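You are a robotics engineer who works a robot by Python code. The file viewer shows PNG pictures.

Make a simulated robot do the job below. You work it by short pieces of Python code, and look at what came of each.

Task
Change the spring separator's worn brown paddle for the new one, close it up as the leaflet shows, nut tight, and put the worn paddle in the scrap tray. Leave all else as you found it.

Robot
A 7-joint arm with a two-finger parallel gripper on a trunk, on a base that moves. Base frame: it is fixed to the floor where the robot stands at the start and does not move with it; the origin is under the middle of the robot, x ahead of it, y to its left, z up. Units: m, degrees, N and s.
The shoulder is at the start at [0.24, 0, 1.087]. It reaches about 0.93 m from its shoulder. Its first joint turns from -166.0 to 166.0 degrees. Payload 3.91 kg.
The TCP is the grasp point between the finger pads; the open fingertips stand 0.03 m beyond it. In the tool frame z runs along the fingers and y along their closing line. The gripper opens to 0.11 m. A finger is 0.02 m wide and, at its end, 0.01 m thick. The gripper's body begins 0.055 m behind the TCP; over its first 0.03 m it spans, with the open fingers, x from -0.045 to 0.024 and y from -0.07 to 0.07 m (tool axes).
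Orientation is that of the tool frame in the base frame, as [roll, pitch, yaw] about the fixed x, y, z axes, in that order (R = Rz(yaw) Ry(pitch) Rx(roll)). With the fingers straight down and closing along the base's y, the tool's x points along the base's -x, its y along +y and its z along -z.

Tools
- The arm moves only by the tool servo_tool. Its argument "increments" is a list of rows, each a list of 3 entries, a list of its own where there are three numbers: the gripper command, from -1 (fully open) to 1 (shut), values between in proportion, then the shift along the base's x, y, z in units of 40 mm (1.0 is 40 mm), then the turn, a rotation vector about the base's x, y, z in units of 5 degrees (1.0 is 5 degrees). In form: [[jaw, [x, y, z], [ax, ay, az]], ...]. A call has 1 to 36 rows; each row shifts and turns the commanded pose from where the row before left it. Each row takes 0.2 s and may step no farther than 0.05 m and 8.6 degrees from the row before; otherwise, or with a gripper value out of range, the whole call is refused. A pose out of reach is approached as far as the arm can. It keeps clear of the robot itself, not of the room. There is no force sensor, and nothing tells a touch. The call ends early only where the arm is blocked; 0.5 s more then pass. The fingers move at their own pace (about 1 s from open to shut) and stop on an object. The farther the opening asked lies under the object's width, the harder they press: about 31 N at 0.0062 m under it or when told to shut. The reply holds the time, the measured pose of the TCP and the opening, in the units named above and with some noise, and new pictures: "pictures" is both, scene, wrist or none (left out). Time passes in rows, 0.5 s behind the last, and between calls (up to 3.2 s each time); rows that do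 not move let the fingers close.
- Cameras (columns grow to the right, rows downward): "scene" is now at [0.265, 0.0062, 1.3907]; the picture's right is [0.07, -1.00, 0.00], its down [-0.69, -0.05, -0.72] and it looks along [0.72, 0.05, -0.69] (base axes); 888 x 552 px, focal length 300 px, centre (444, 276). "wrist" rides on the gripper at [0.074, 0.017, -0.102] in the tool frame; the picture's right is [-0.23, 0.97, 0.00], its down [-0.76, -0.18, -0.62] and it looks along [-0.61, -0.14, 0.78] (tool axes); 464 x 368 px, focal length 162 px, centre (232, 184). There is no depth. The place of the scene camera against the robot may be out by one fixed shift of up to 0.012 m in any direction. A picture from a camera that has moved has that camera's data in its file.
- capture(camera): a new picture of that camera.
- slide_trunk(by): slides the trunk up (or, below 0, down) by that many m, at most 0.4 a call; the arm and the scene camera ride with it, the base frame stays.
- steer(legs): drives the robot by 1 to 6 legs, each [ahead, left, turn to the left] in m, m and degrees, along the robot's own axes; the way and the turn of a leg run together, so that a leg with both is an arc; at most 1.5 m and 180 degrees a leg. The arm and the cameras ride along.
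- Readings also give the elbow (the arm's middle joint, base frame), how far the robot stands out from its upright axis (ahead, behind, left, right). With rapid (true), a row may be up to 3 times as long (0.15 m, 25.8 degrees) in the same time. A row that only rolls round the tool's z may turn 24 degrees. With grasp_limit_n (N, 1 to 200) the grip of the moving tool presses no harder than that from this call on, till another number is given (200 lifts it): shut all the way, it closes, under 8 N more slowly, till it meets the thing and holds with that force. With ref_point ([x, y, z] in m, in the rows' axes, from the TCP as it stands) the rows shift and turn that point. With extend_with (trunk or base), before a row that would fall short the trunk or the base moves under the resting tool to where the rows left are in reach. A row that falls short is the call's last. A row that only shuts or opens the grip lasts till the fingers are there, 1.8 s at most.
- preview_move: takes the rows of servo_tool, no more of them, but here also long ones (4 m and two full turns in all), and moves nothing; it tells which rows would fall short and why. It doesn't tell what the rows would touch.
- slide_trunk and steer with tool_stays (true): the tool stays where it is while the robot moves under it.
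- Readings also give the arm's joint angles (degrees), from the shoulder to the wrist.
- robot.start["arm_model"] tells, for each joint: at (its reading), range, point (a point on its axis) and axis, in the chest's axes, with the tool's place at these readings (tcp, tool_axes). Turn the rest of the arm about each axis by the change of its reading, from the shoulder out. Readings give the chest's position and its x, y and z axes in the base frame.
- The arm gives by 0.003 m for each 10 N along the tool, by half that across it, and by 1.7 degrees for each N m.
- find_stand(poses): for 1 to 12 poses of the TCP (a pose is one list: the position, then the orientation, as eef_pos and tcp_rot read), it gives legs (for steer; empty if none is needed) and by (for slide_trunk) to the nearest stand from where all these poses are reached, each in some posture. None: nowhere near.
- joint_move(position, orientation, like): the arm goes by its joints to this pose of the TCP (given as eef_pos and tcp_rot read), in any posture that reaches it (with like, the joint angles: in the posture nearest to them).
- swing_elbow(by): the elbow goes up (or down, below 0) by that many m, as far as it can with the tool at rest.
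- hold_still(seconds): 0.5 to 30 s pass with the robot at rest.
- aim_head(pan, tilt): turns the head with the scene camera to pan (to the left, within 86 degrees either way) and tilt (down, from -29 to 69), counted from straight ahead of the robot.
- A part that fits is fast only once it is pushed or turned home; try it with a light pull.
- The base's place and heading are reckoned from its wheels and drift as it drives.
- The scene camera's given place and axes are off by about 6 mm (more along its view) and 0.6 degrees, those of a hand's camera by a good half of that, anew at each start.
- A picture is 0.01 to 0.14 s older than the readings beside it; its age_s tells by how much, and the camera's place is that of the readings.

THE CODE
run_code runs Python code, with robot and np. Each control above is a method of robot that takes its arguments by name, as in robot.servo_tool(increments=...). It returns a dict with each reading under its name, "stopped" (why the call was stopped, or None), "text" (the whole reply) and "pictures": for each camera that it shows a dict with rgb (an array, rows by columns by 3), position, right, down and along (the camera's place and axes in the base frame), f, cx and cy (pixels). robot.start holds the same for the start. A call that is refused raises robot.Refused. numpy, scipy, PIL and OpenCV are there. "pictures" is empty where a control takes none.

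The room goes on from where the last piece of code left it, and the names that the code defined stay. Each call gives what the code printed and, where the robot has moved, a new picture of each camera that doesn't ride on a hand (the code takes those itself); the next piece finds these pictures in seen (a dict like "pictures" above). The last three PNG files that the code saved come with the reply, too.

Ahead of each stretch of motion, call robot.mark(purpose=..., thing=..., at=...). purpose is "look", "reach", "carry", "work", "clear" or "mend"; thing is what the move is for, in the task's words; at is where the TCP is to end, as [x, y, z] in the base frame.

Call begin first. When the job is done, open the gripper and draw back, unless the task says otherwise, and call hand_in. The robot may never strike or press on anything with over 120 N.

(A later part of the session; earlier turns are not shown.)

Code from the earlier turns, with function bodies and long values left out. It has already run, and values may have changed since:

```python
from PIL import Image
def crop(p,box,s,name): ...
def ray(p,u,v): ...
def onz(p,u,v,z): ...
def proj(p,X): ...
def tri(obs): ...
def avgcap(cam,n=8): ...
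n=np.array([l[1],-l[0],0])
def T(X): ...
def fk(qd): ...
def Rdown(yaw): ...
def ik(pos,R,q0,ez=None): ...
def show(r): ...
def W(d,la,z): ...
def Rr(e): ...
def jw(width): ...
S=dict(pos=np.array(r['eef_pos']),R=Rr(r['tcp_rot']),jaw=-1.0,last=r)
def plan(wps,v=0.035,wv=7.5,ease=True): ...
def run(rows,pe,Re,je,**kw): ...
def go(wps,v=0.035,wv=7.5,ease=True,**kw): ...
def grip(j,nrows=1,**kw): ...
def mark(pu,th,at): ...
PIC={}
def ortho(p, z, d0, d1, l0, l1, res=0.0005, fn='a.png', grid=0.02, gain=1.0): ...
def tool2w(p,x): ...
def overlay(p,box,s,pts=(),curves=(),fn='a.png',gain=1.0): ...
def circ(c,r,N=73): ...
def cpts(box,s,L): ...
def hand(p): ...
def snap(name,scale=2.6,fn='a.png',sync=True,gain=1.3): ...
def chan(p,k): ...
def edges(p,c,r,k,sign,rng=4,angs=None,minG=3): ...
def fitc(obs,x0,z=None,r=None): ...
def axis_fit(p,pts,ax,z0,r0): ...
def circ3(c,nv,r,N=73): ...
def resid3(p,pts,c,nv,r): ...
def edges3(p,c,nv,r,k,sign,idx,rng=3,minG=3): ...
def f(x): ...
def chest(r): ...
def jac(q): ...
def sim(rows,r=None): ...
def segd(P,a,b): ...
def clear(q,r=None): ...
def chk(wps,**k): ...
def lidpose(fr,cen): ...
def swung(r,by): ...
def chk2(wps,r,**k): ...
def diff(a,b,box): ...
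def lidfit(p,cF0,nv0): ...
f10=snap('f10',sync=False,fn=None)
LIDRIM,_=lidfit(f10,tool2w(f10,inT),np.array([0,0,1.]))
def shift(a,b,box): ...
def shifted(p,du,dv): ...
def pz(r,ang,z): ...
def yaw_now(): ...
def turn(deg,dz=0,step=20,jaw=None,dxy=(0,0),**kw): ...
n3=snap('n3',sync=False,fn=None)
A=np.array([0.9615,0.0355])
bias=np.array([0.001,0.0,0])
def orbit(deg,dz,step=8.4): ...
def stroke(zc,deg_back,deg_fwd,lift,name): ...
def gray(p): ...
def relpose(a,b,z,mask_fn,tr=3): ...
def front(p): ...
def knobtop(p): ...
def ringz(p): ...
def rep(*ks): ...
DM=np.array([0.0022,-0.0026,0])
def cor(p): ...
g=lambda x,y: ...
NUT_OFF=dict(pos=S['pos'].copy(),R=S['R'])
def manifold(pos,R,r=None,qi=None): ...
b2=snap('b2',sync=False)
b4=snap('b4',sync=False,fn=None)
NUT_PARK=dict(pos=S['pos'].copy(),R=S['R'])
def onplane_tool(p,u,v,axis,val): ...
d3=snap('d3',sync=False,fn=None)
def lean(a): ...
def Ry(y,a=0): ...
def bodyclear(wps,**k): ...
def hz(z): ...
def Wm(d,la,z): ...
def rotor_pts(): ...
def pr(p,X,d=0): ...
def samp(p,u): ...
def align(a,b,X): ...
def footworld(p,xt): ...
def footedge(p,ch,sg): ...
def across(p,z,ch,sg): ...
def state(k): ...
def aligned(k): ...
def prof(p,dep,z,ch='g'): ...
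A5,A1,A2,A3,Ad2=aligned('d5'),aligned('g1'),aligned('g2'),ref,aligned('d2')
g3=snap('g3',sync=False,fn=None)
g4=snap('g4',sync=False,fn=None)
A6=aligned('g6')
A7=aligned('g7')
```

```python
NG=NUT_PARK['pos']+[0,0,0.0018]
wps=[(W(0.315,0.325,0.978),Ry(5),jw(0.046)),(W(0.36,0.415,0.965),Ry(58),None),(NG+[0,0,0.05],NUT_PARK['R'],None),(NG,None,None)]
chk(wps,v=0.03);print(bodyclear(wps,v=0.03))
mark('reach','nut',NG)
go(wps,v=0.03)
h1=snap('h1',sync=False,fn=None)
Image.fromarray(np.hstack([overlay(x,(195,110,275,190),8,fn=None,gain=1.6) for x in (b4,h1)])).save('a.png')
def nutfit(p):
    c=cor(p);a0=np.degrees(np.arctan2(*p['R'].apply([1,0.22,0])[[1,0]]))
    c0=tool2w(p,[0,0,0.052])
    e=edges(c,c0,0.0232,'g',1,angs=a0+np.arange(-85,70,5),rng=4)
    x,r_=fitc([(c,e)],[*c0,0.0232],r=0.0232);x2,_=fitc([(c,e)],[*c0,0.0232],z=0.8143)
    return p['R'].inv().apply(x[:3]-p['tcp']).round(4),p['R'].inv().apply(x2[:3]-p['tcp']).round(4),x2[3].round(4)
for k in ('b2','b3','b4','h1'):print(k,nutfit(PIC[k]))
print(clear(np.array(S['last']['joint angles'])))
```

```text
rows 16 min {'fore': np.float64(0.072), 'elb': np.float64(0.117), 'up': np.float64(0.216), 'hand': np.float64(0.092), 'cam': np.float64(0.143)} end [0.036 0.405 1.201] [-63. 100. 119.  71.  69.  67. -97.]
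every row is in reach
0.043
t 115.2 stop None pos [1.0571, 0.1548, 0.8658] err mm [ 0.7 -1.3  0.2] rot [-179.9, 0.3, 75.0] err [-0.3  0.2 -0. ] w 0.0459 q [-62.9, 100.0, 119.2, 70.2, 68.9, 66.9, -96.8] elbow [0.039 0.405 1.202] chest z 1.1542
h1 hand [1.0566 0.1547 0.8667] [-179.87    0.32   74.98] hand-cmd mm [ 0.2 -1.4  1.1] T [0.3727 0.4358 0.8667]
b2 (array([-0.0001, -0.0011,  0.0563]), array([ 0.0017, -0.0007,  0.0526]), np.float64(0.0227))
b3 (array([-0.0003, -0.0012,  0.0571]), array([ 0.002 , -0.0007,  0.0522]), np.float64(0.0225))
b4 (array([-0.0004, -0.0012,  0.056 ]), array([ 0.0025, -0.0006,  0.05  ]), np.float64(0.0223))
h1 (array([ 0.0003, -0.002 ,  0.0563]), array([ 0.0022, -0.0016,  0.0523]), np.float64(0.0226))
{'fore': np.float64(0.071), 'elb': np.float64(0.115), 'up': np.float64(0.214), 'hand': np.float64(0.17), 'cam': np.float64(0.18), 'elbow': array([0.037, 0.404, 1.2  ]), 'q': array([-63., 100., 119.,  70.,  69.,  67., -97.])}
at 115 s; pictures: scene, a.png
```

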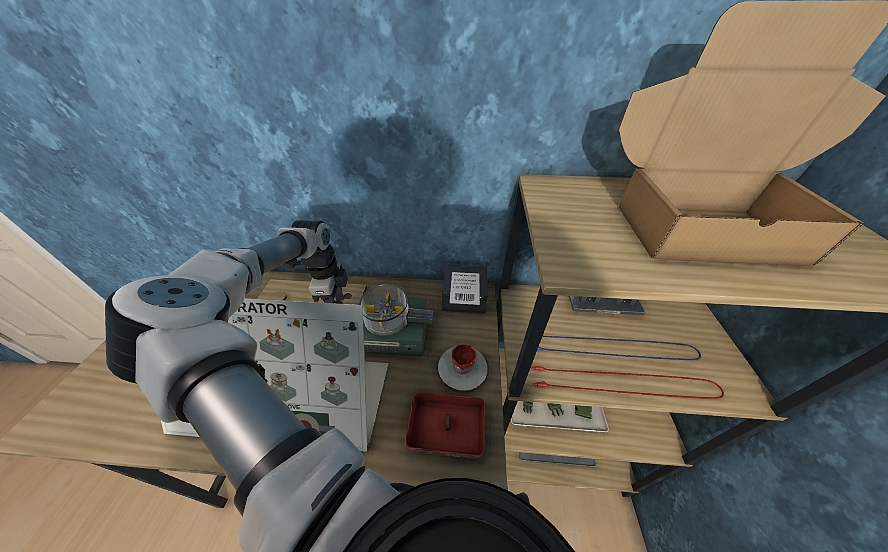

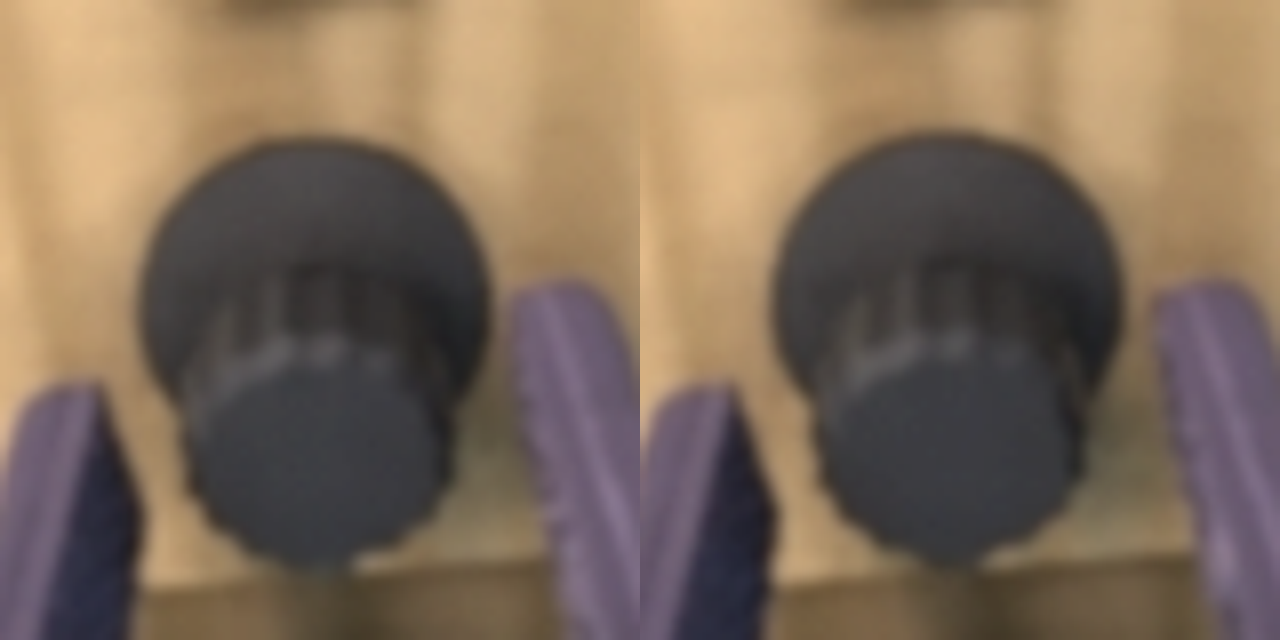

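```python
grip(1)
h2=snap('h2',sync=False,fn=None);print(nutfit(h2),nutfit(b2))
N0=NUT_OFF['pos'].copy()
def nz(z): return np.array([N0[0],N0[1],z])
wps=[(S['pos']+[0,0,0.06],None,None),(W(0.366,0.42,0.985),Ry(84),None),(W(0.338,0.32,1.003),Ry(108),None),(nz(0.99),NUT_OFF['R'],None),(nz(0.963),None,None)]
chk(wps,v=0.03);print(bodyclear(wps,v=0.03))
mark('carry','nut',nz(0.945))
go(wps,v=0.03)
h3=snap('h3',sync=False,fn=None)
Image.fromarray(np.hstack([overlay(x,(170,80,300,215),5,fn=None,gain=1.5) for x in (PIC['n13b'],h3)])).save('a.png')
```

```text
t 116.1 stop None pos [1.057, 0.1538, 0.8671] err mm [ 0.6 -2.3  1.5] rot [-179.9, 0.3, 75.0] err [-0.3  0.2 -0. ] w 0.0283 q [-63.0, 100.1, 119.2, 70.3, 68.8, 66.9, -96.8] elbow [0.039 0.405 1.202] chest z 1.1541
h2 hand [1.0572 0.1551 0.8656] [-179.91    0.23   75.  ] hand-cmd mm [ 0.8 -1.1  0. ] T [0.3731 0.4363 0.8656]
(array([ 0.0004, -0.0009,  0.056 ]), array([ 0.0027, -0.0005,  0.0513]), np.float64(0.0225)) (array([-0.0001, -0.0011,  0.0563]), array([ 0.0017, -0.0007,  0.0526]), np.float64(0.0227))
rows 11 min {'fore': np.float64(0.072), 'elb': np.float64(0.116), 'up': np.float64(0.215), 'hand': np.float64(0.127), 'cam': np.float64(0.077)} end [0.014 0.372 1.324] [ -64.  121.  118.  100.   60.   61. -159.]
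every row is in reach
0.061
t 118.7 stop None pos [0.9609, 0.035, 0.9629] err mm [-1.6 -0.5 -0.1] rot [179.9, 0.1, 117.0] err [-0.  -0.1  0. ] w 0.0283 q [-68.5, 110.8, 106.8, 100.2, 71.4, 70.7, -164.1] elbow [0.003 0.406 1.275] chest z 1.1568
h3 hand [0.9615 0.0345 0.964 ] [179.85   0.05 117.07] hand-cmd mm [-1. -1.  1.] T [0.3293 0.2888 0.964 ]
at 119 s; pictures: scene, a.png
```

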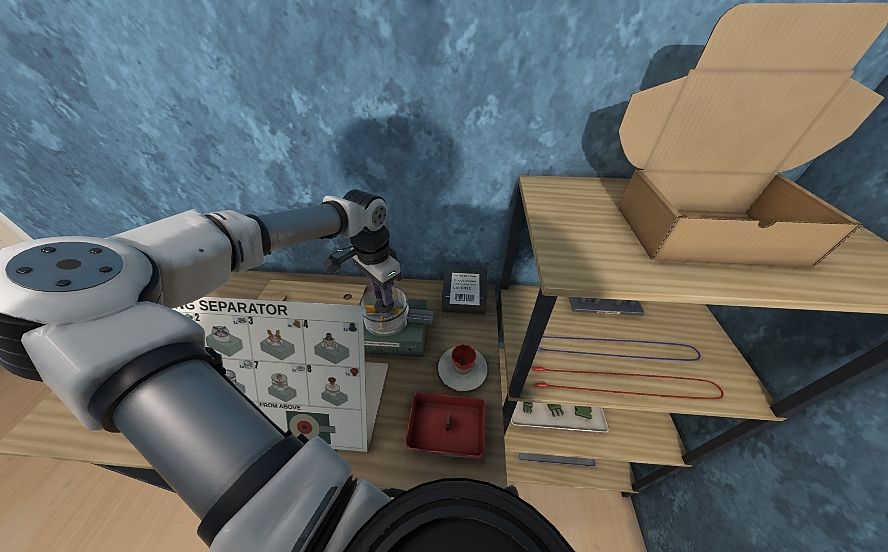

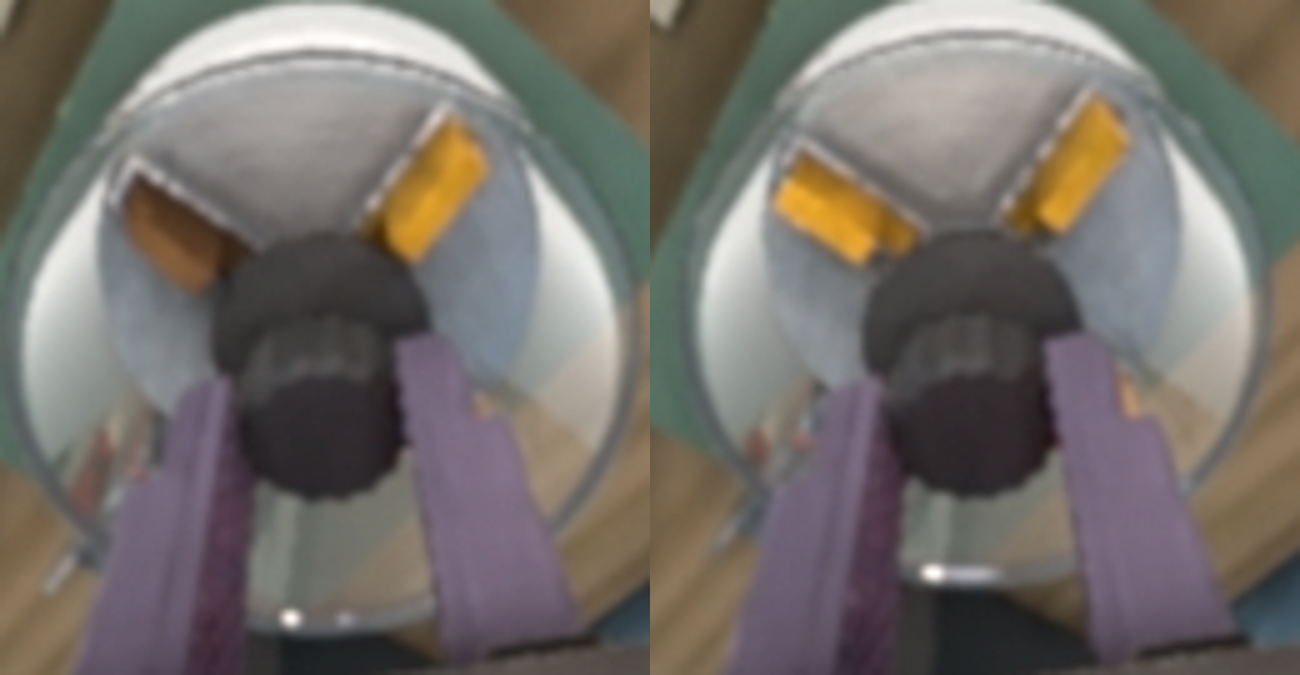

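```python
def nutpts():
    gd,gl=np.mgrid[-0.005:0.005:0.0004,0.024:0.049:0.0004];P1=Wm(0.3285+gd.ravel(),0.2900+gl.ravel(),0.902)
    a0=np.radians(117+13);aa=a0+np.radians(np.r_[50:100:1,-100:-50:1,-30:30:1]);rr=np.arange(0.051,0.059,0.0005)
    P2=np.array([[A[0]+r_*np.cos(a_),A[1]+r_*np.sin(a_),0.9215] for a_ in aa[:100] for r_ in rr])
    gd,gl=np.mgrid[-0.004:0.004:0.0005,0:0.03:0.001];P3=np.r_[Wm(0.2625+gd.ravel(),0.354-gl.ravel(),0.8615),Wm(0.2625+gl.ravel(),0.354+gd.ravel(),0.8615)]
    return np.r_[P1,P2,P3]
NPts=nutpts();nref=cor(PIC['n12b'])
def nstate(k,inh=np.array([0.0,0,0.056])):
    b=cor(PIC[k]);d=align(nref,b,NPts);e=tool2w(b,inh)+d-tool2w(nref,[0,0,0.056]);print(k,'offset mm',(e*1000).round(2),'hand',b['tcp']+d,'cmd',b['cmd'],'knob px',knobtop2(PIC[k]));return e
def knobtop2(p):
    c=cor(p);a0=np.degrees(np.arctan2(*p['R'].apply([1,0.22,0])[[1,0]]));c0=tool2w(p,[0,0,0.056])
    e=edges(c,c0,0.0232,'g',1,angs=a0+np.arange(-15,16,5),rng=4);return np.mean(e,0).round(2)
for k in ('n9','n10','n11b','n12b','n13b'):nstate(k)
er=nstate('h3',np.array([0.0004,0,0.056]))
```

```text
n9 offset mm [-0.01  0.11 -1.41] hand [0.9623 0.0353 0.9422] cmd [0.9625 0.0355 0.9402] knob px [235.29 126.04]
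n10 offset mm [-0.12  0.19 -1.41] hand [0.9623 0.0354 0.9422] cmd [0.9625 0.0355 0.9462] knob px [235.32 126.1 ]
n11b offset mm [-0.19  0.25 -0.07] hand [0.9622 0.0355 0.9435] cmd [0.9625 0.0355 0.9465] knob px [235.29 126.05]
n12b offset mm [0. 0. 0.] hand [0.9623 0.0353 0.9436] cmd [0.9625 0.0355 0.947 ] knob px [235.32 126.02]
n13b offset mm [0.34 0.   4.54] hand [0.9627 0.0351 0.9481] cmd [0.9625 0.0355 0.948 ] knob px [235.36 126.57]
h3 offset mm [-0.62 -0.19 18.92] hand [0.9619 0.0345 0.9625] cmd [0.9625 0.0355 0.963 ] knob px [235.28 126.22]
at 119 s; pictures: none, as the robot has not moved
```

```python
go([(nz(0.951)+[0.0005,0.0002,0],None,None),(nz(0.9425)+[0.0004,0.0002,0],None,None)],v=0.004)
h4=snap('h4',sync=False,fn=None);er=nstate('h4',np.array([0.0004,0,0.056]));rep('h4')
Image.fromarray(np.hstack([overlay(x,(170,80,300,215),5,fn=None,gain=1.5) for x in (PIC['n12b'],h4)])).save('a.png')
```

```text
t 120.3 stop None pos [0.9605, 0.0352, 0.9442] err mm [-2.4 -0.5  1.7] rot [179.9, 0.1, 117.0] err [-0.  -0.1  0. ] w 0.0283 q [-68.0, 109.4, 108.5, 100.1, 72.9, 69.2, -164.3] elbow [0.007 0.404 1.264] chest z 1.1569
h4 hand [0.9616 0.0355 0.9442] [179.92   0.21 116.94] hand-cmd mm [-1.3 -0.2  1.7] T [0.329  0.2897 0.9442]
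h4 offset mm [-0.24  0.58  0.65] hand [0.9623 0.0354 0.9442] cmd [0.9629 0.0357 0.9425] knob px [235.29 126.42]
h4 ring [0.9641 0.0333 0.9215] 30 0.08 hand over ring 22.66 knob px [235.92 179.08]
at 120 s; pictures: scene, a.png
```

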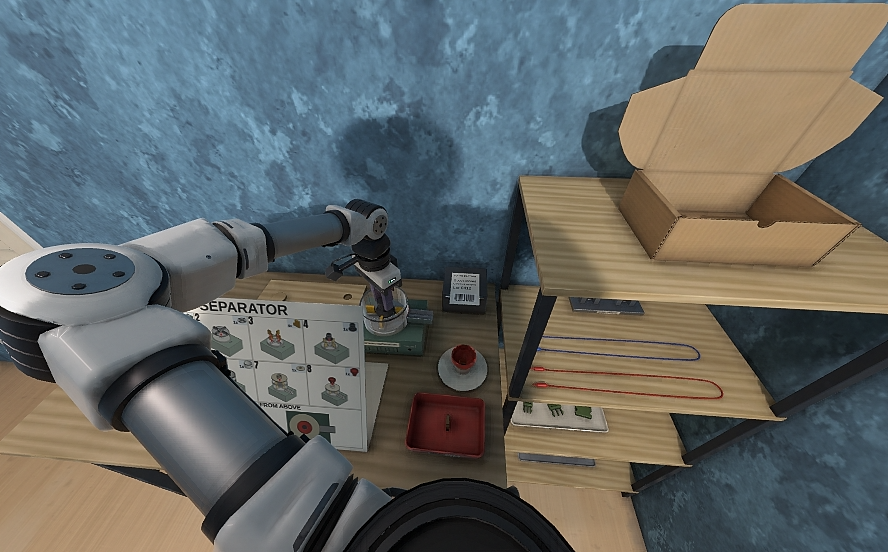

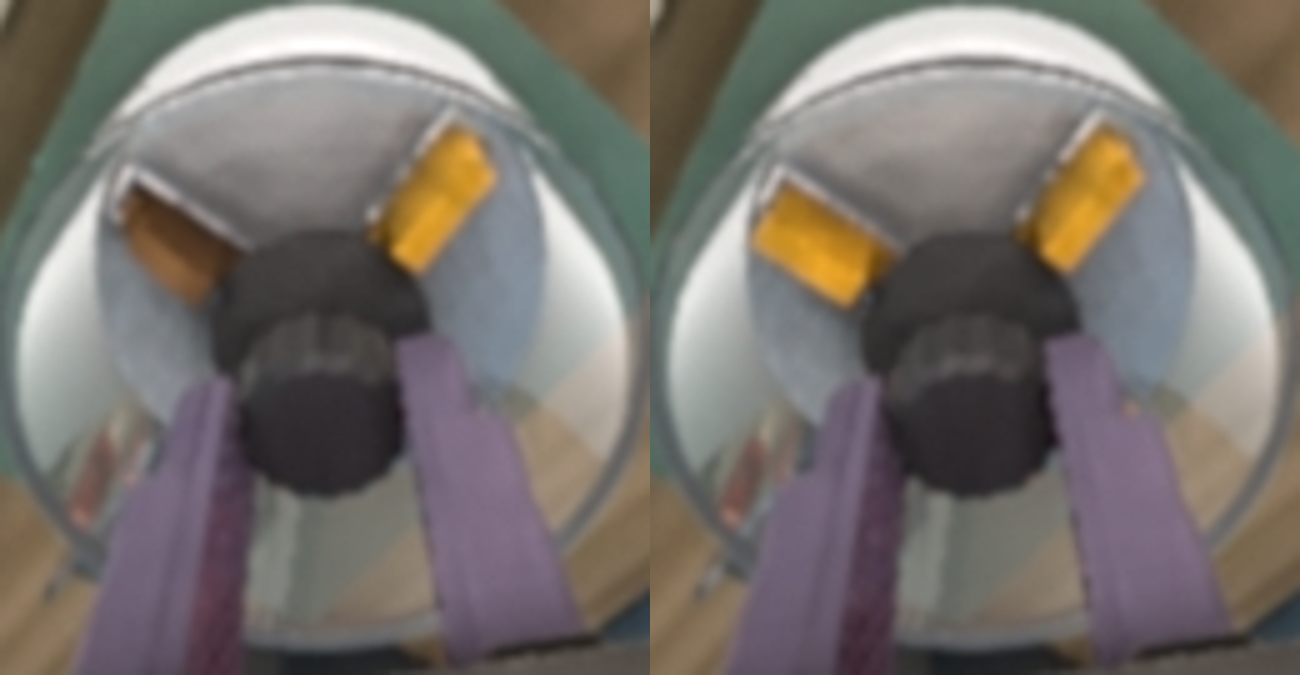

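```python
mark('work','nut',nz(0.9425))
rows,pe,Re,je=turn(-322,0,18)
run([[1.0,[0,0,-0.0015/0.04],[0,0,0]]]+rows,pe-[0,0,0.0015],Re,je)
h5=snap('h5',sync=False,fn=None);rep('h4','h5','n12a');print(knobtop2(h5))
Image.fromarray(np.hstack([overlay(x,(170,80,300,215),5,fn=None,gain=1.5) for x in (PIC['n13a'],h5)])).save('a.png')
```

```text
t 124.7 stop None pos [0.9608, 0.035, 0.9439] err mm [-2.1 -0.7  2.9] rot [-180.0, 0.3, 155.0] err [-0.1 -0.3  0. ] w 0.0283 q [-71.1, 95.2, 95.7, 100.1, 86.0, 83.3, 155.0] elbow [-0.003  0.427  1.187] chest z 1.1563
h5 hand [0.9621 0.0354 0.9431] [179.97   0.37 154.95] hand-cmd mm [-0.8 -0.3  2.1] T [0.3294 0.2899 0.9431]
h4 ring [0.9641 0.0333 0.9215] 30 0.08 hand over ring 22.66 knob px [235.92 179.08]
h5 ring [0.9651 0.0352 0.9216] 30 0.11 hand over ring 21.5 knob px [234.75 179.03]
n12a ring [0.9656 0.0359 0.922 ] 30 0.1 hand over ring 20.91 knob px [233.83 178.97]
[235.35 126.48]
at 125 s; pictures: scene, a.png
```

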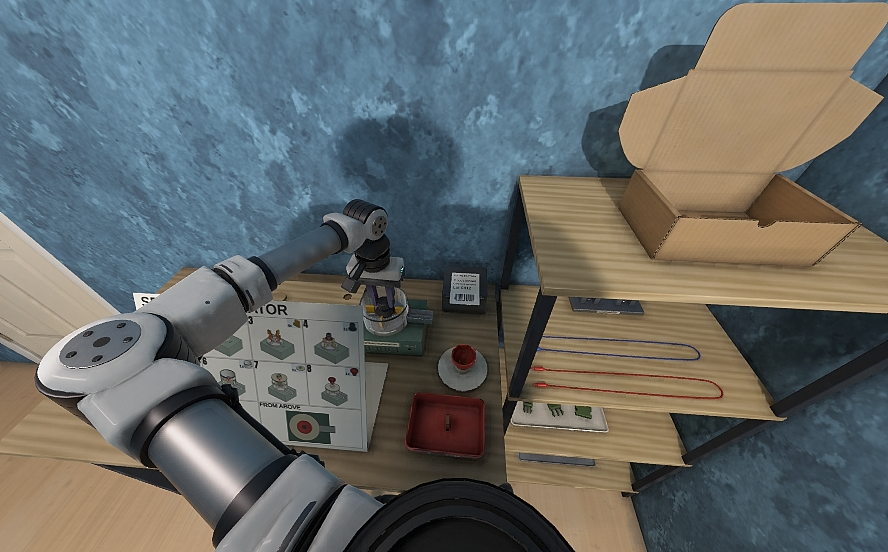

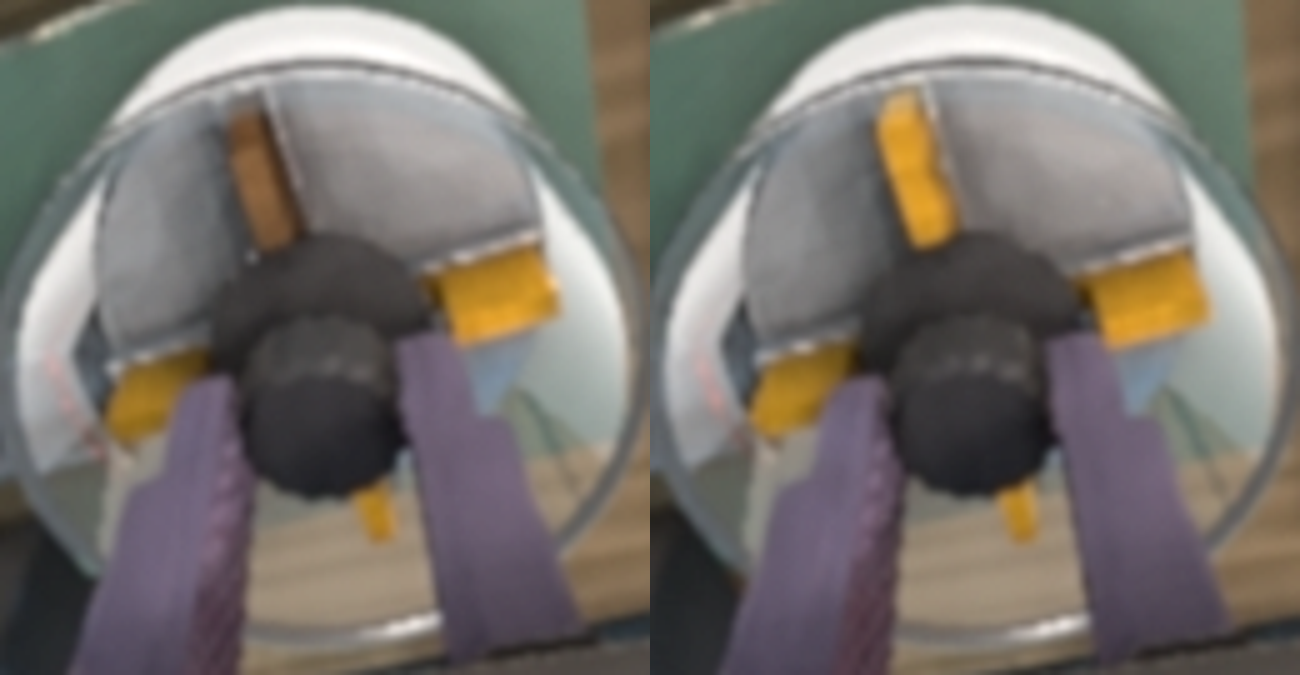

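```python
def stroke_in(zc,name,deg=322):
    mark('work','nut',[*A,zc])
    go([(np.array([*A,zc])+bias,None,jw(0.042))],v=0.01)
    run(*turn(322,0,23))
    grip(1)
    a=snap(name+'a',sync=False,fn=None)
    if deg:
        r=run(*turn(-deg,0,20))
        b=snap(name+'b',sync=False,fn=None);rep(name+'a',name+'b');print(knobtop2(a),knobtop2(b))
        return abs(np.degrees((b['R']*S['R'].inv()).as_rotvec())[2])
for zc,nm in ((0.9415,'h6'),(0.9403,'h7'),(0.9391,'h8')):
    lag=stroke_in(zc,nm);print('lag',lag)
    if lag>0.7 or S['last']['stopped']:break
Image.fromarray(np.hstack([overlay(x,(170,80,300,215),5,fn=None,gain=1.5) for x in (n3,PIC[nm+'b'])])).save('a.png')
```

```text
t 125.4 stop None pos [0.9617, 0.0355, 0.9427] err mm [-0.8  0.   1.2] rot [-180.0, 0.3, 154.9] err [-0.1 -0.3 -0.1] w 0.0423 q [-71.2, 95.1, 95.7, 100.2, 86.0, 83.2, 155.1] elbow [-0.003  0.427  1.187] chest z 1.1569
t 128.8 stop None pos [0.9607, 0.0339, 0.943] err mm [-1.8 -1.6  1.5] rot [179.7, 0.2, 117.2] err [-0.  -0.4  0.2] w 0.0423 q [-68.0, 109.0, 108.4, 100.2, 73.6, 69.1, -165.0] elbow [0.006 0.408 1.264] chest z 1.1585
t 129.8 stop None pos [0.9614, 0.0351, 0.9422] err mm [-1.1 -0.4  0.7] rot [179.7, 0.2, 117.2] err [-0.  -0.4  0.2] w 0.0284 q [-68.0, 109.0, 108.5, 100.3, 73.7, 69.1, -164.9] elbow [0.006 0.408 1.264] chest z 1.1585
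h6a hand [0.9624 0.0342 0.9424] [179.56   0.18 117.1 ] hand-cmd mm [-0.1 -1.3  0.9] T [0.3302 0.2889 0.9424]
t 133.8 stop None pos [0.9615, 0.0348, 0.9399] err mm [-1.  -0.7 -1.6] rot [179.8, 0.4, 155.1] err [ 0.  -0.4  0.1] w 0.0284 q [-71.1, 95.1, 95.7, 100.3, 86.3, 83.2, 154.5] elbow [-0.004  0.429  1.183] chest z 1.1556
h6b hand [0.9619 0.035  0.9421] [179.77   0.36 155.17] hand-cmd mm [-0.6 -0.5  0.6] T [0.3294 0.2894 0.9421]
h6a ring [0.9649 0.0324 0.9222] 30 0.06 hand over ring 20.19 knob px [235.33 179.86]
h6b ring [0.9647 0.0349 0.9231] 30 0.09 hand over ring 19.02 knob px [235.17 179.84]
[235.3 126.6] [235.35 126.86]
lag 0.17062341841810294
t 134.4 stop None pos [0.9607, 0.0355, 0.9403] err mm [-1.8  0.   0. ] rot [179.7, 0.4, 155.0] err [ 0.1 -0.5  0. ] w 0.0425 q [-71.2, 95.1, 95.7, 100.4, 86.3, 83.2, 154.5] elbow [-0.007  0.428  1.187] chest z 1.1557
t 138.1 stop None pos [0.9618, 0.034, 0.9411] err mm [-0.7 -1.5  0.8] rot [-180.0, 0.0, 117.2] err [-0.   0.   0.2] w 0.0425 q [-68.1, 108.1, 107.8, 100.0, 74.2, 70.0, -164.9] elbow [0.006 0.407 1.259] chest z 1.1581
t 139.0 stop None pos [0.9619, 0.0341, 0.9413] err mm [-0.6 -1.4  1. ] rot [-180.0, 0.1, 117.2] err [-0.1 -0.   0.2] w 0.0284 q [-68.2, 108.1, 107.8, 100.0, 74.2, 69.9, -164.9] elbow [0.006 0.407 1.259] chest z 1.1582
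h7a hand [0.9619 0.035  0.941 ] [179.87   0.22 117.17] hand-cmd mm [-0.6 -0.5  0.7] T [0.3294 0.2893 0.941 ]
t 143.0 stop None pos [0.9625, 0.0347, 0.9401] err mm [ 0.  -0.8 -0.2] rot [179.8, 0.2, 154.9] err [ 0.1 -0.3 -0.1] w 0.0284 q [-71.0, 95.2, 95.9, 100.1, 86.1, 83.1, 154.9] elbow [-0.002  0.428  1.182] chest z 1.1557
h7b hand [0.9624 0.0342 0.9395] [179.91   0.23 154.81] hand-cmd mm [-0.1 -1.3 -0.8] T [0.3302 0.2888 0.9395]
h7a ring [0.9642 0.0332 0.9219] 30 0.09 hand over ring 19.09 knob px [235.74 179.54]
h7b ring [0.9649 0.0343 0.9214] 30 0.11 hand over ring 18.05 knob px [235.56 179.45]
[235.25 126.35] [235.34 126.78]
lag 0.18876220145911046
t 143.7 stop None pos [0.9626, 0.0344, 0.9402] err mm [ 0.1 -1.1  1.1] rot [179.8, 0.3, 154.8] err [ 0.1 -0.4 -0.2] w 0.0424 q [-71.0, 95.2, 96.0, 100.0, 86.1, 83.1, 155.0] elbow [-0.002  0.428  1.182] chest z 1.1558
t 147.1 stop None pos [0.9612, 0.0353, 0.9402] err mm [-1.3 -0.2  1.1] rot [179.9, 0.3, 117.1] err [-0.2 -0.2  0.1] w 0.0424 q [-68.6, 107.0, 106.7, 100.1, 75.3, 70.9, -165.1] elbow [0.005 0.411 1.251] chest z 1.1561
t 148.1 stop None pos [0.9614, 0.0353, 0.9402] err mm [-1.1 -0.2  1.1] rot [-180.0, 0.4, 117.0] err [-0.4 -0.2  0. ] w 0.0279 q [-68.7, 107.0, 106.6, 100.0, 75.2, 70.9, -165.0] elbow [0.005 0.411 1.251] chest z 1.1561
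h8a hand [0.9625 0.0347 0.9387] [-179.99    0.37  116.99] hand-cmd mm [ 0.  -0.8 -0.4] T [0.3301 0.2893 0.9387]
t 152.1 stop None pos [0.9627, 0.0334, 0.9376] err mm [ 0.2 -2.1 -1.5] rot [179.9, 0.2, 155.0] err [ 0.  -0.2  0. ] w 0.0279 q [-71.0, 95.2, 95.9, 100.0, 86.1, 83.2, 154.8] elbow [-0.005  0.427  1.182] chest z 1.1539
h8b hand [0.9633 0.0351 0.9392] [179.75   0.3  155.06] hand-cmd mm [ 0.8 -0.4  0.1] T [0.3307 0.29   0.9392]
h8a ring [0.9646 0.0331 0.9207] 30 0.05 hand over ring 17.94 knob px [235.21 179.23]
h8b ring [0.9657 0.0353 0.9224] 30 0.13 hand over ring 16.8 knob px [234.25 179.33]
[235.28 126.18] [235.38 126.56]
lag 0.05566191223249937
at 152 s; pictures: scene, a.png
```

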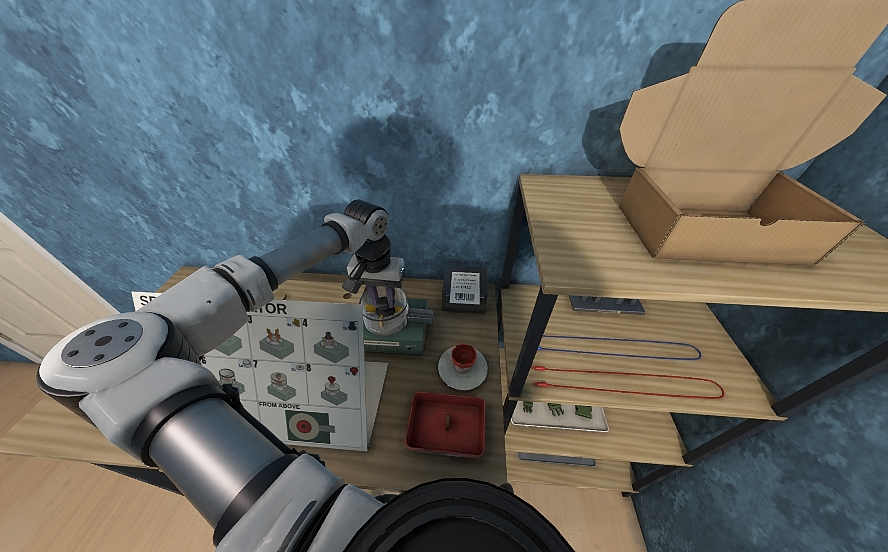

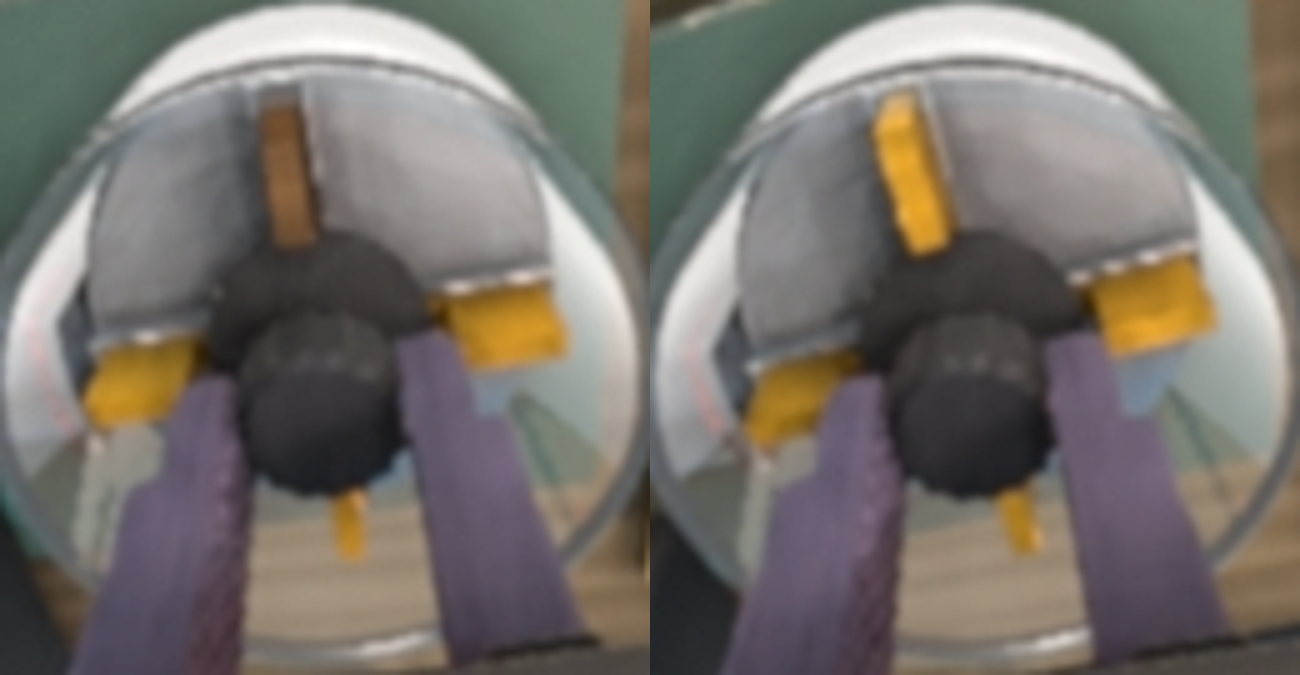

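```python
stroke_in(0.938,'h9',deg=0)
tot=0;prev=PIC['h9a'];seq=[prev]
for dg in (120,40,40,40,40,40):
    r=run(*turn(-dg,0,14));tot+=dg
    b=snap('h9_%d'%tot,sync=False,fn=None);seq.append(b)
    lag=np.degrees((b['R']*S['R'].inv()).as_rotvec())[2];lag2=np.degrees((Rr(r['tcp_rot'])*S['R'].inv()).as_rotvec())[2]
    x,_,_=ringz(b);print('>>',tot,'lag',lag.round(2),lag2.round(2),'w',r['grip_width'],'hand over ring',((b['tcp'][2]-x[2])*1000).round(2))
    if min(lag,lag2)>0.55 or r['stopped']:break
Image.fromarray(np.hstack([overlay(x,(205,115,265,190),5,fn=None,gain=2.2) for x in seq[-4:]])).save('a.png')
```

```text
t 152.9 stop None pos [0.9622, 0.0336, 0.9387] err mm [-0.3 -1.9  0.7] rot [179.9, 0.3, 155.0] err [-0.  -0.3  0. ] w 0.0418 q [-70.9, 95.2, 95.9, 100.0, 86.1, 83.1, 154.8] elbow [-0.005  0.427  1.182] chest z 1.1539
t 156.3 stop None pos [0.9614, 0.0348, 0.9382] err mm [-1.1 -0.7  0.2] rot [179.7, 0.1, 117.2] err [ 0.  -0.3  0.2] w 0.0418 q [-68.8, 106.0, 106.2, 100.4, 76.7, 71.6, -166.0] elbow [0.003 0.411 1.249] chest z 1.1582
t 157.2 stop None pos [0.9603, 0.0341, 0.9383] err mm [-2.2 -1.4  0.3] rot [179.9, 0.2, 117.2] err [-0.1 -0.2  0.2] w 0.0283 q [-68.9, 105.9, 106.1, 100.2, 76.5, 71.6, -165.7] elbow [0.006 0.412 1.247] chest z 1.1582
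h9a hand [0.9614 0.0353 0.9378] [179.82   0.19 117.25] hand-cmd mm [-1.1 -0.2 -0.2] T [0.3289 0.2895 0.9378]
t 159.6 stop None pos [0.9604, 0.0347, 0.9387] err mm [-2.1 -0.8  0.7] rot [179.9, 0.2, -3.1] err [-0.1  0.2 -0.1] w 0.0283 q [-70.3, 99.8, 100.4, 99.9, 81.6, 78.3, -46.3] elbow [-0.002  0.423  1.213] chest z 1.1576
h9_120 hand [0.9613 0.0349 0.9374] [179.84   0.3   -3.03] hand-cmd mm [-1.2 -0.6 -0.6] T [0.3289 0.2891 0.9374]
>> 120 lag -0.03 -0.1 w 0.0283 hand over ring 16.58
t 160.8 stop None pos [0.9619, 0.0356, 0.938] err mm [-0.6  0.1  0. ] rot [179.9, 0.3, -42.2] err [0.1 0.3 0.8] w 0.0288 q [-70.3, 98.6, 99.3, 99.7, 82.9, 79.7, -7.5] elbow [0.003 0.422 1.206] chest z 1.1576
h9_160 hand [0.9608 0.034  0.938 ] [179.87   0.32 -42.18] hand-cmd mm [-1.7 -1.5 -0. ] T [0.3288 0.288  0.938 ]
>> 160 lag 0.82 0.8 w 0.0288 hand over ring 17.81
at 161 s; pictures: scene, a.png
```

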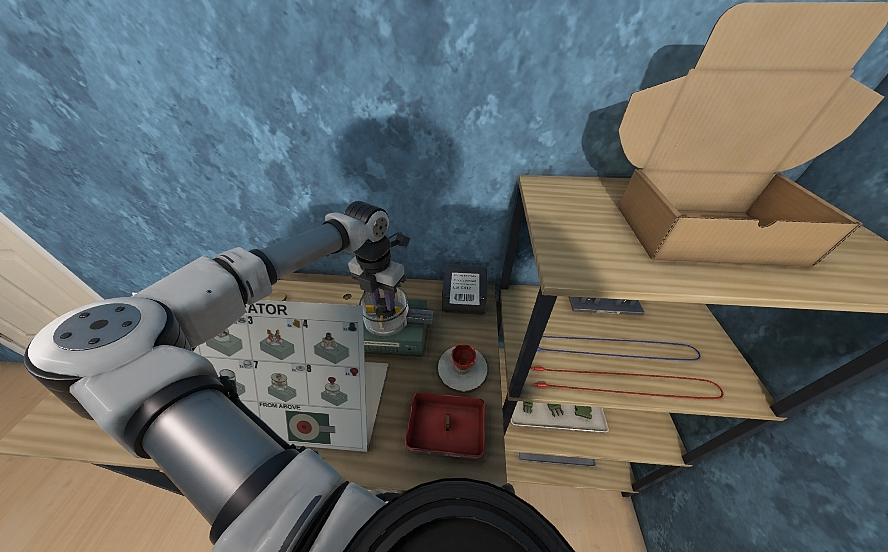

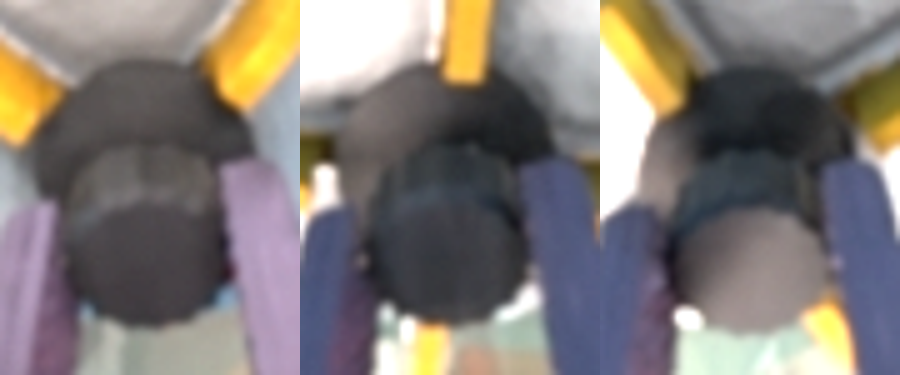

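```python
prev=PIC['h9_160']
r=run(*turn(-24,0,9))
b=snap('h9_184',sync=False,fn=None)
print('lag',np.degrees((b['R']*S['R'].inv()).as_rotvec())[2].round(2),r['grip_width'])
Image.fromarray(np.hstack([ortho(cor(x),0.9185,0.305,0.352,0.266,0.313,0.0001,None,0,2.2) for x in (PIC['h9_120'],prev,b)])).save('a.png')
Image.fromarray(np.hstack([overlay(x,(210,130,260,190),9,fn=None,gain=2.4) for x in (PIC['h9_120'],prev,b)])).save('b.png')
Image.fromarray(np.hstack([ortho(cor(x),0.902,0.26,0.40,0.22,0.36,0.0003,None,0.02,1.3) for x in (n3,prev,b)])).save('c.png')
```

```text
t 162.0 stop None pos [0.9617, 0.0353, 0.938] err mm [-0.8 -0.2  0. ] rot [-180.0, 0.2, -66.0] err [0.2 0.1 1. ] w 0.0286 q [-70.4, 97.9, 98.7, 99.9, 83.6, 80.3, 16.1] elbow [-0.     0.423  1.2  ] chest z 1.1576
h9_184 hand [0.9614 0.0338 0.938 ] [179.87   0.25 -65.97] hand-cmd mm [-1.1 -1.7 -0. ] T [0.3294 0.2881 0.938 ]
lag 1.04 0.0286
at 162 s; pictures: scene, a.png, b.png, c.png
```

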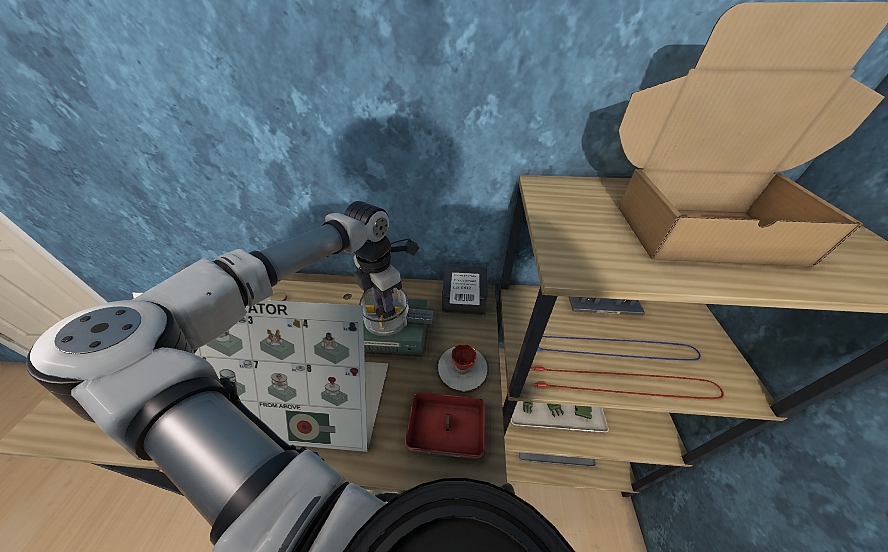

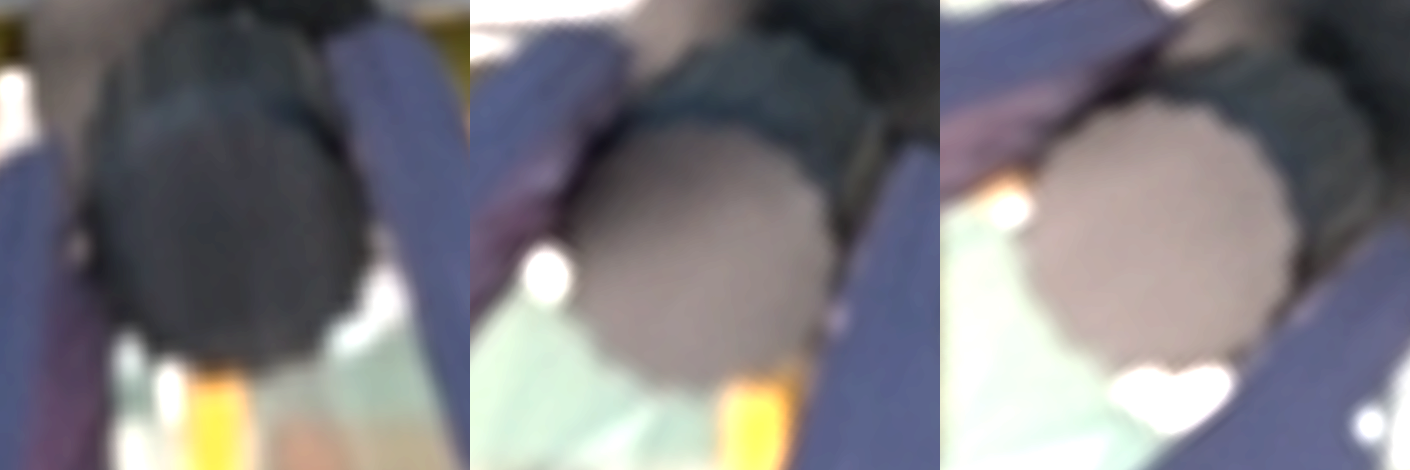

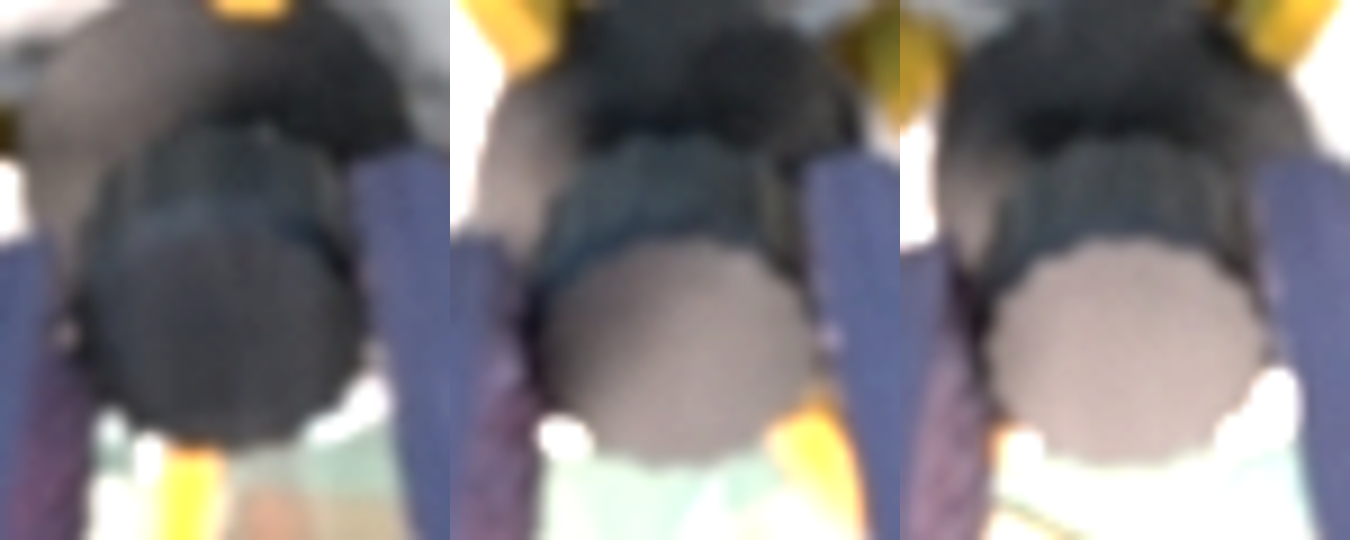

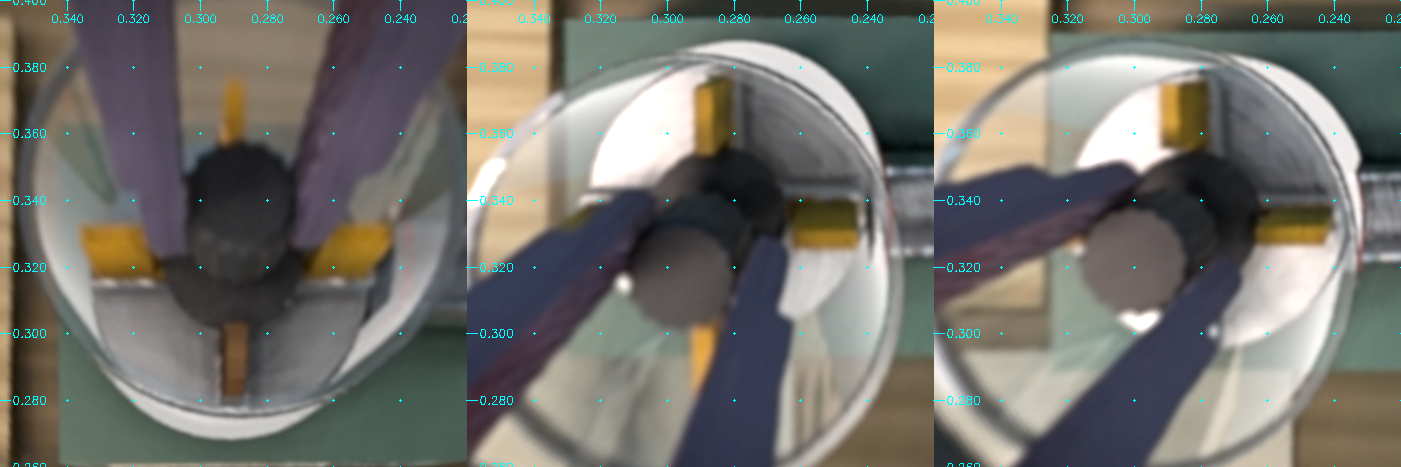

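```python
LR=LIDRIM+f10['R'].apply(DM);print(LR,T(LR))
mark('clear','nut',S['pos']+[0,0,0.05])
grip(jw(0.044),2)
LG=np.array([LR[0],LR[1],0.871])+bias
wps=[(S['pos']+[0,0,0.038],None,None),(W(0.315,0.215,0.99),Ry(-105),jw(0.08)),(W(0.255,0.115,0.975),Ry(-165),None),(LG+[0,0,0.055],Ry(172),None)]
chk(wps+[(LG,None,None)],v=0.033);print(bodyclear(wps,v=0.033))
```

```text
[ 0.8058 -0.1128  0.8619] [0.2396 0.0941 0.8619]
t 162.9 stop None pos [0.9617, 0.0353, 0.938] err mm [-0.8 -0.2  0. ] rot [-180.0, 0.2, -67.0] err [ 0.2  0.1 -0. ] w 0.0444 q [-70.4, 97.9, 98.7, 99.9, 83.6, 80.3, 17.0] elbow [-0.002  0.427  1.202] chest z 1.1576
rows 20 min {'fore': np.float64(0.063), 'elb': np.float64(0.089), 'up': np.float64(0.17), 'hand': np.float64(0.123), 'cam': np.float64(0.153)} end [0.058 0.395 1.152] [-60.  90. 103. 124.  97.  79. 102.]
every row is in reach
0.057
at 163 s; pictures: scene
```

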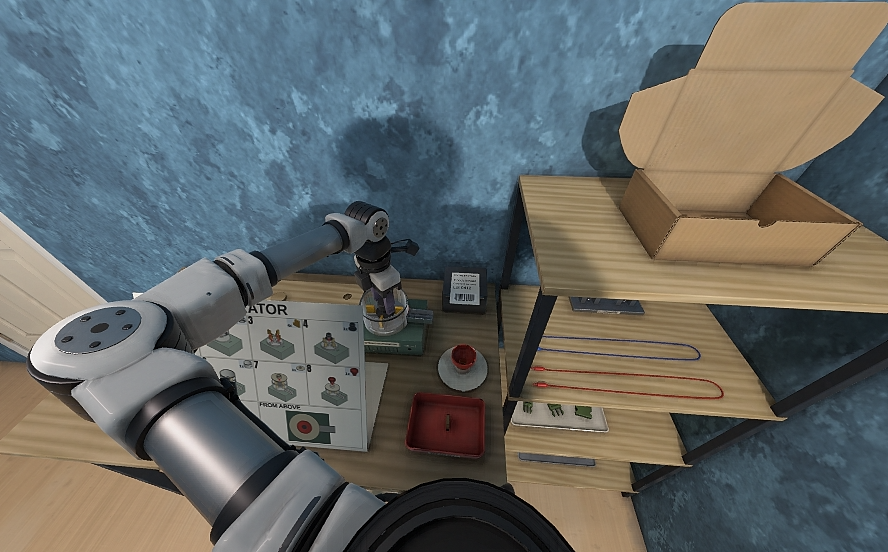

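```python
wps=[(S['pos']+[0,0,0.036],None,None),(W(0.31,0.205,0.985),None,jw(0.08)),(W(0.25,0.108,0.962),None,None),(LG+[0,0,0.045],None,None)]
chk(wps+[(LG,None,None)],v=0.033);print(bodyclear(wps,v=0.033))
mark('reach','lid with funnel',LG)
go(wps,v=0.033)
k1=snap('k1',sync=False);s20=avgcap('scene',6)
overlay(s20,(345,270,505,400),7,fn='b.png',gain=1.6)
cK,nK=lidfit(cor(k1),np.array([LR[0],LR[1],0.8612]),np.array([0,0,1.]))
print(clear(np.array(S['last']['joint angles'])))
```

```text
rows 12 min {'fore': np.float64(0.077), 'elb': np.float64(0.105), 'up': np.float64(0.185), 'hand': np.float64(0.122), 'cam': np.float64(0.153)} end [0.065 0.387 1.188] [-58.  96. 107. 124.  94.  73. -20.]
every row is in reach
0.065
t 165.3 stop None pos [0.8044, -0.1154, 0.9175] err mm [-2.4 -2.6  1.5] rot [-180.0, 0.2, -67.0] err [ 0.2  0.1 -0. ] w 0.0806 q [-59.8, 99.2, 100.8, 125.4, 88.5, 76.1, -19.1] elbow [0.056 0.391 1.211] chest z 1.1599
k1 hand [ 0.8048 -0.1142  0.9183] [179.89   0.18 -66.87] hand-cmd mm [-2.  -1.5  2.3] T [0.2393 0.0923 0.9183]
rim [ 0.8056 -0.1128  0.8568] in tool [-0.0008 -0.0014  0.0615] lid [0.2375 0.0957 0.8061] gap 0.0508 tilt [ 2.3  -1.98] 56 53 0.25
{'fore': np.float64(0.11), 'elb': np.float64(0.136), 'up': np.float64(0.206), 'hand': np.float64(0.183), 'cam': np.float64(0.223), 'elbow': array([0.058, 0.391, 1.211]), 'q': array([-60.,  99., 101., 125.,  88.,  76., -19.])}
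at 165 s; pictures: scene, a.png, b.png
```

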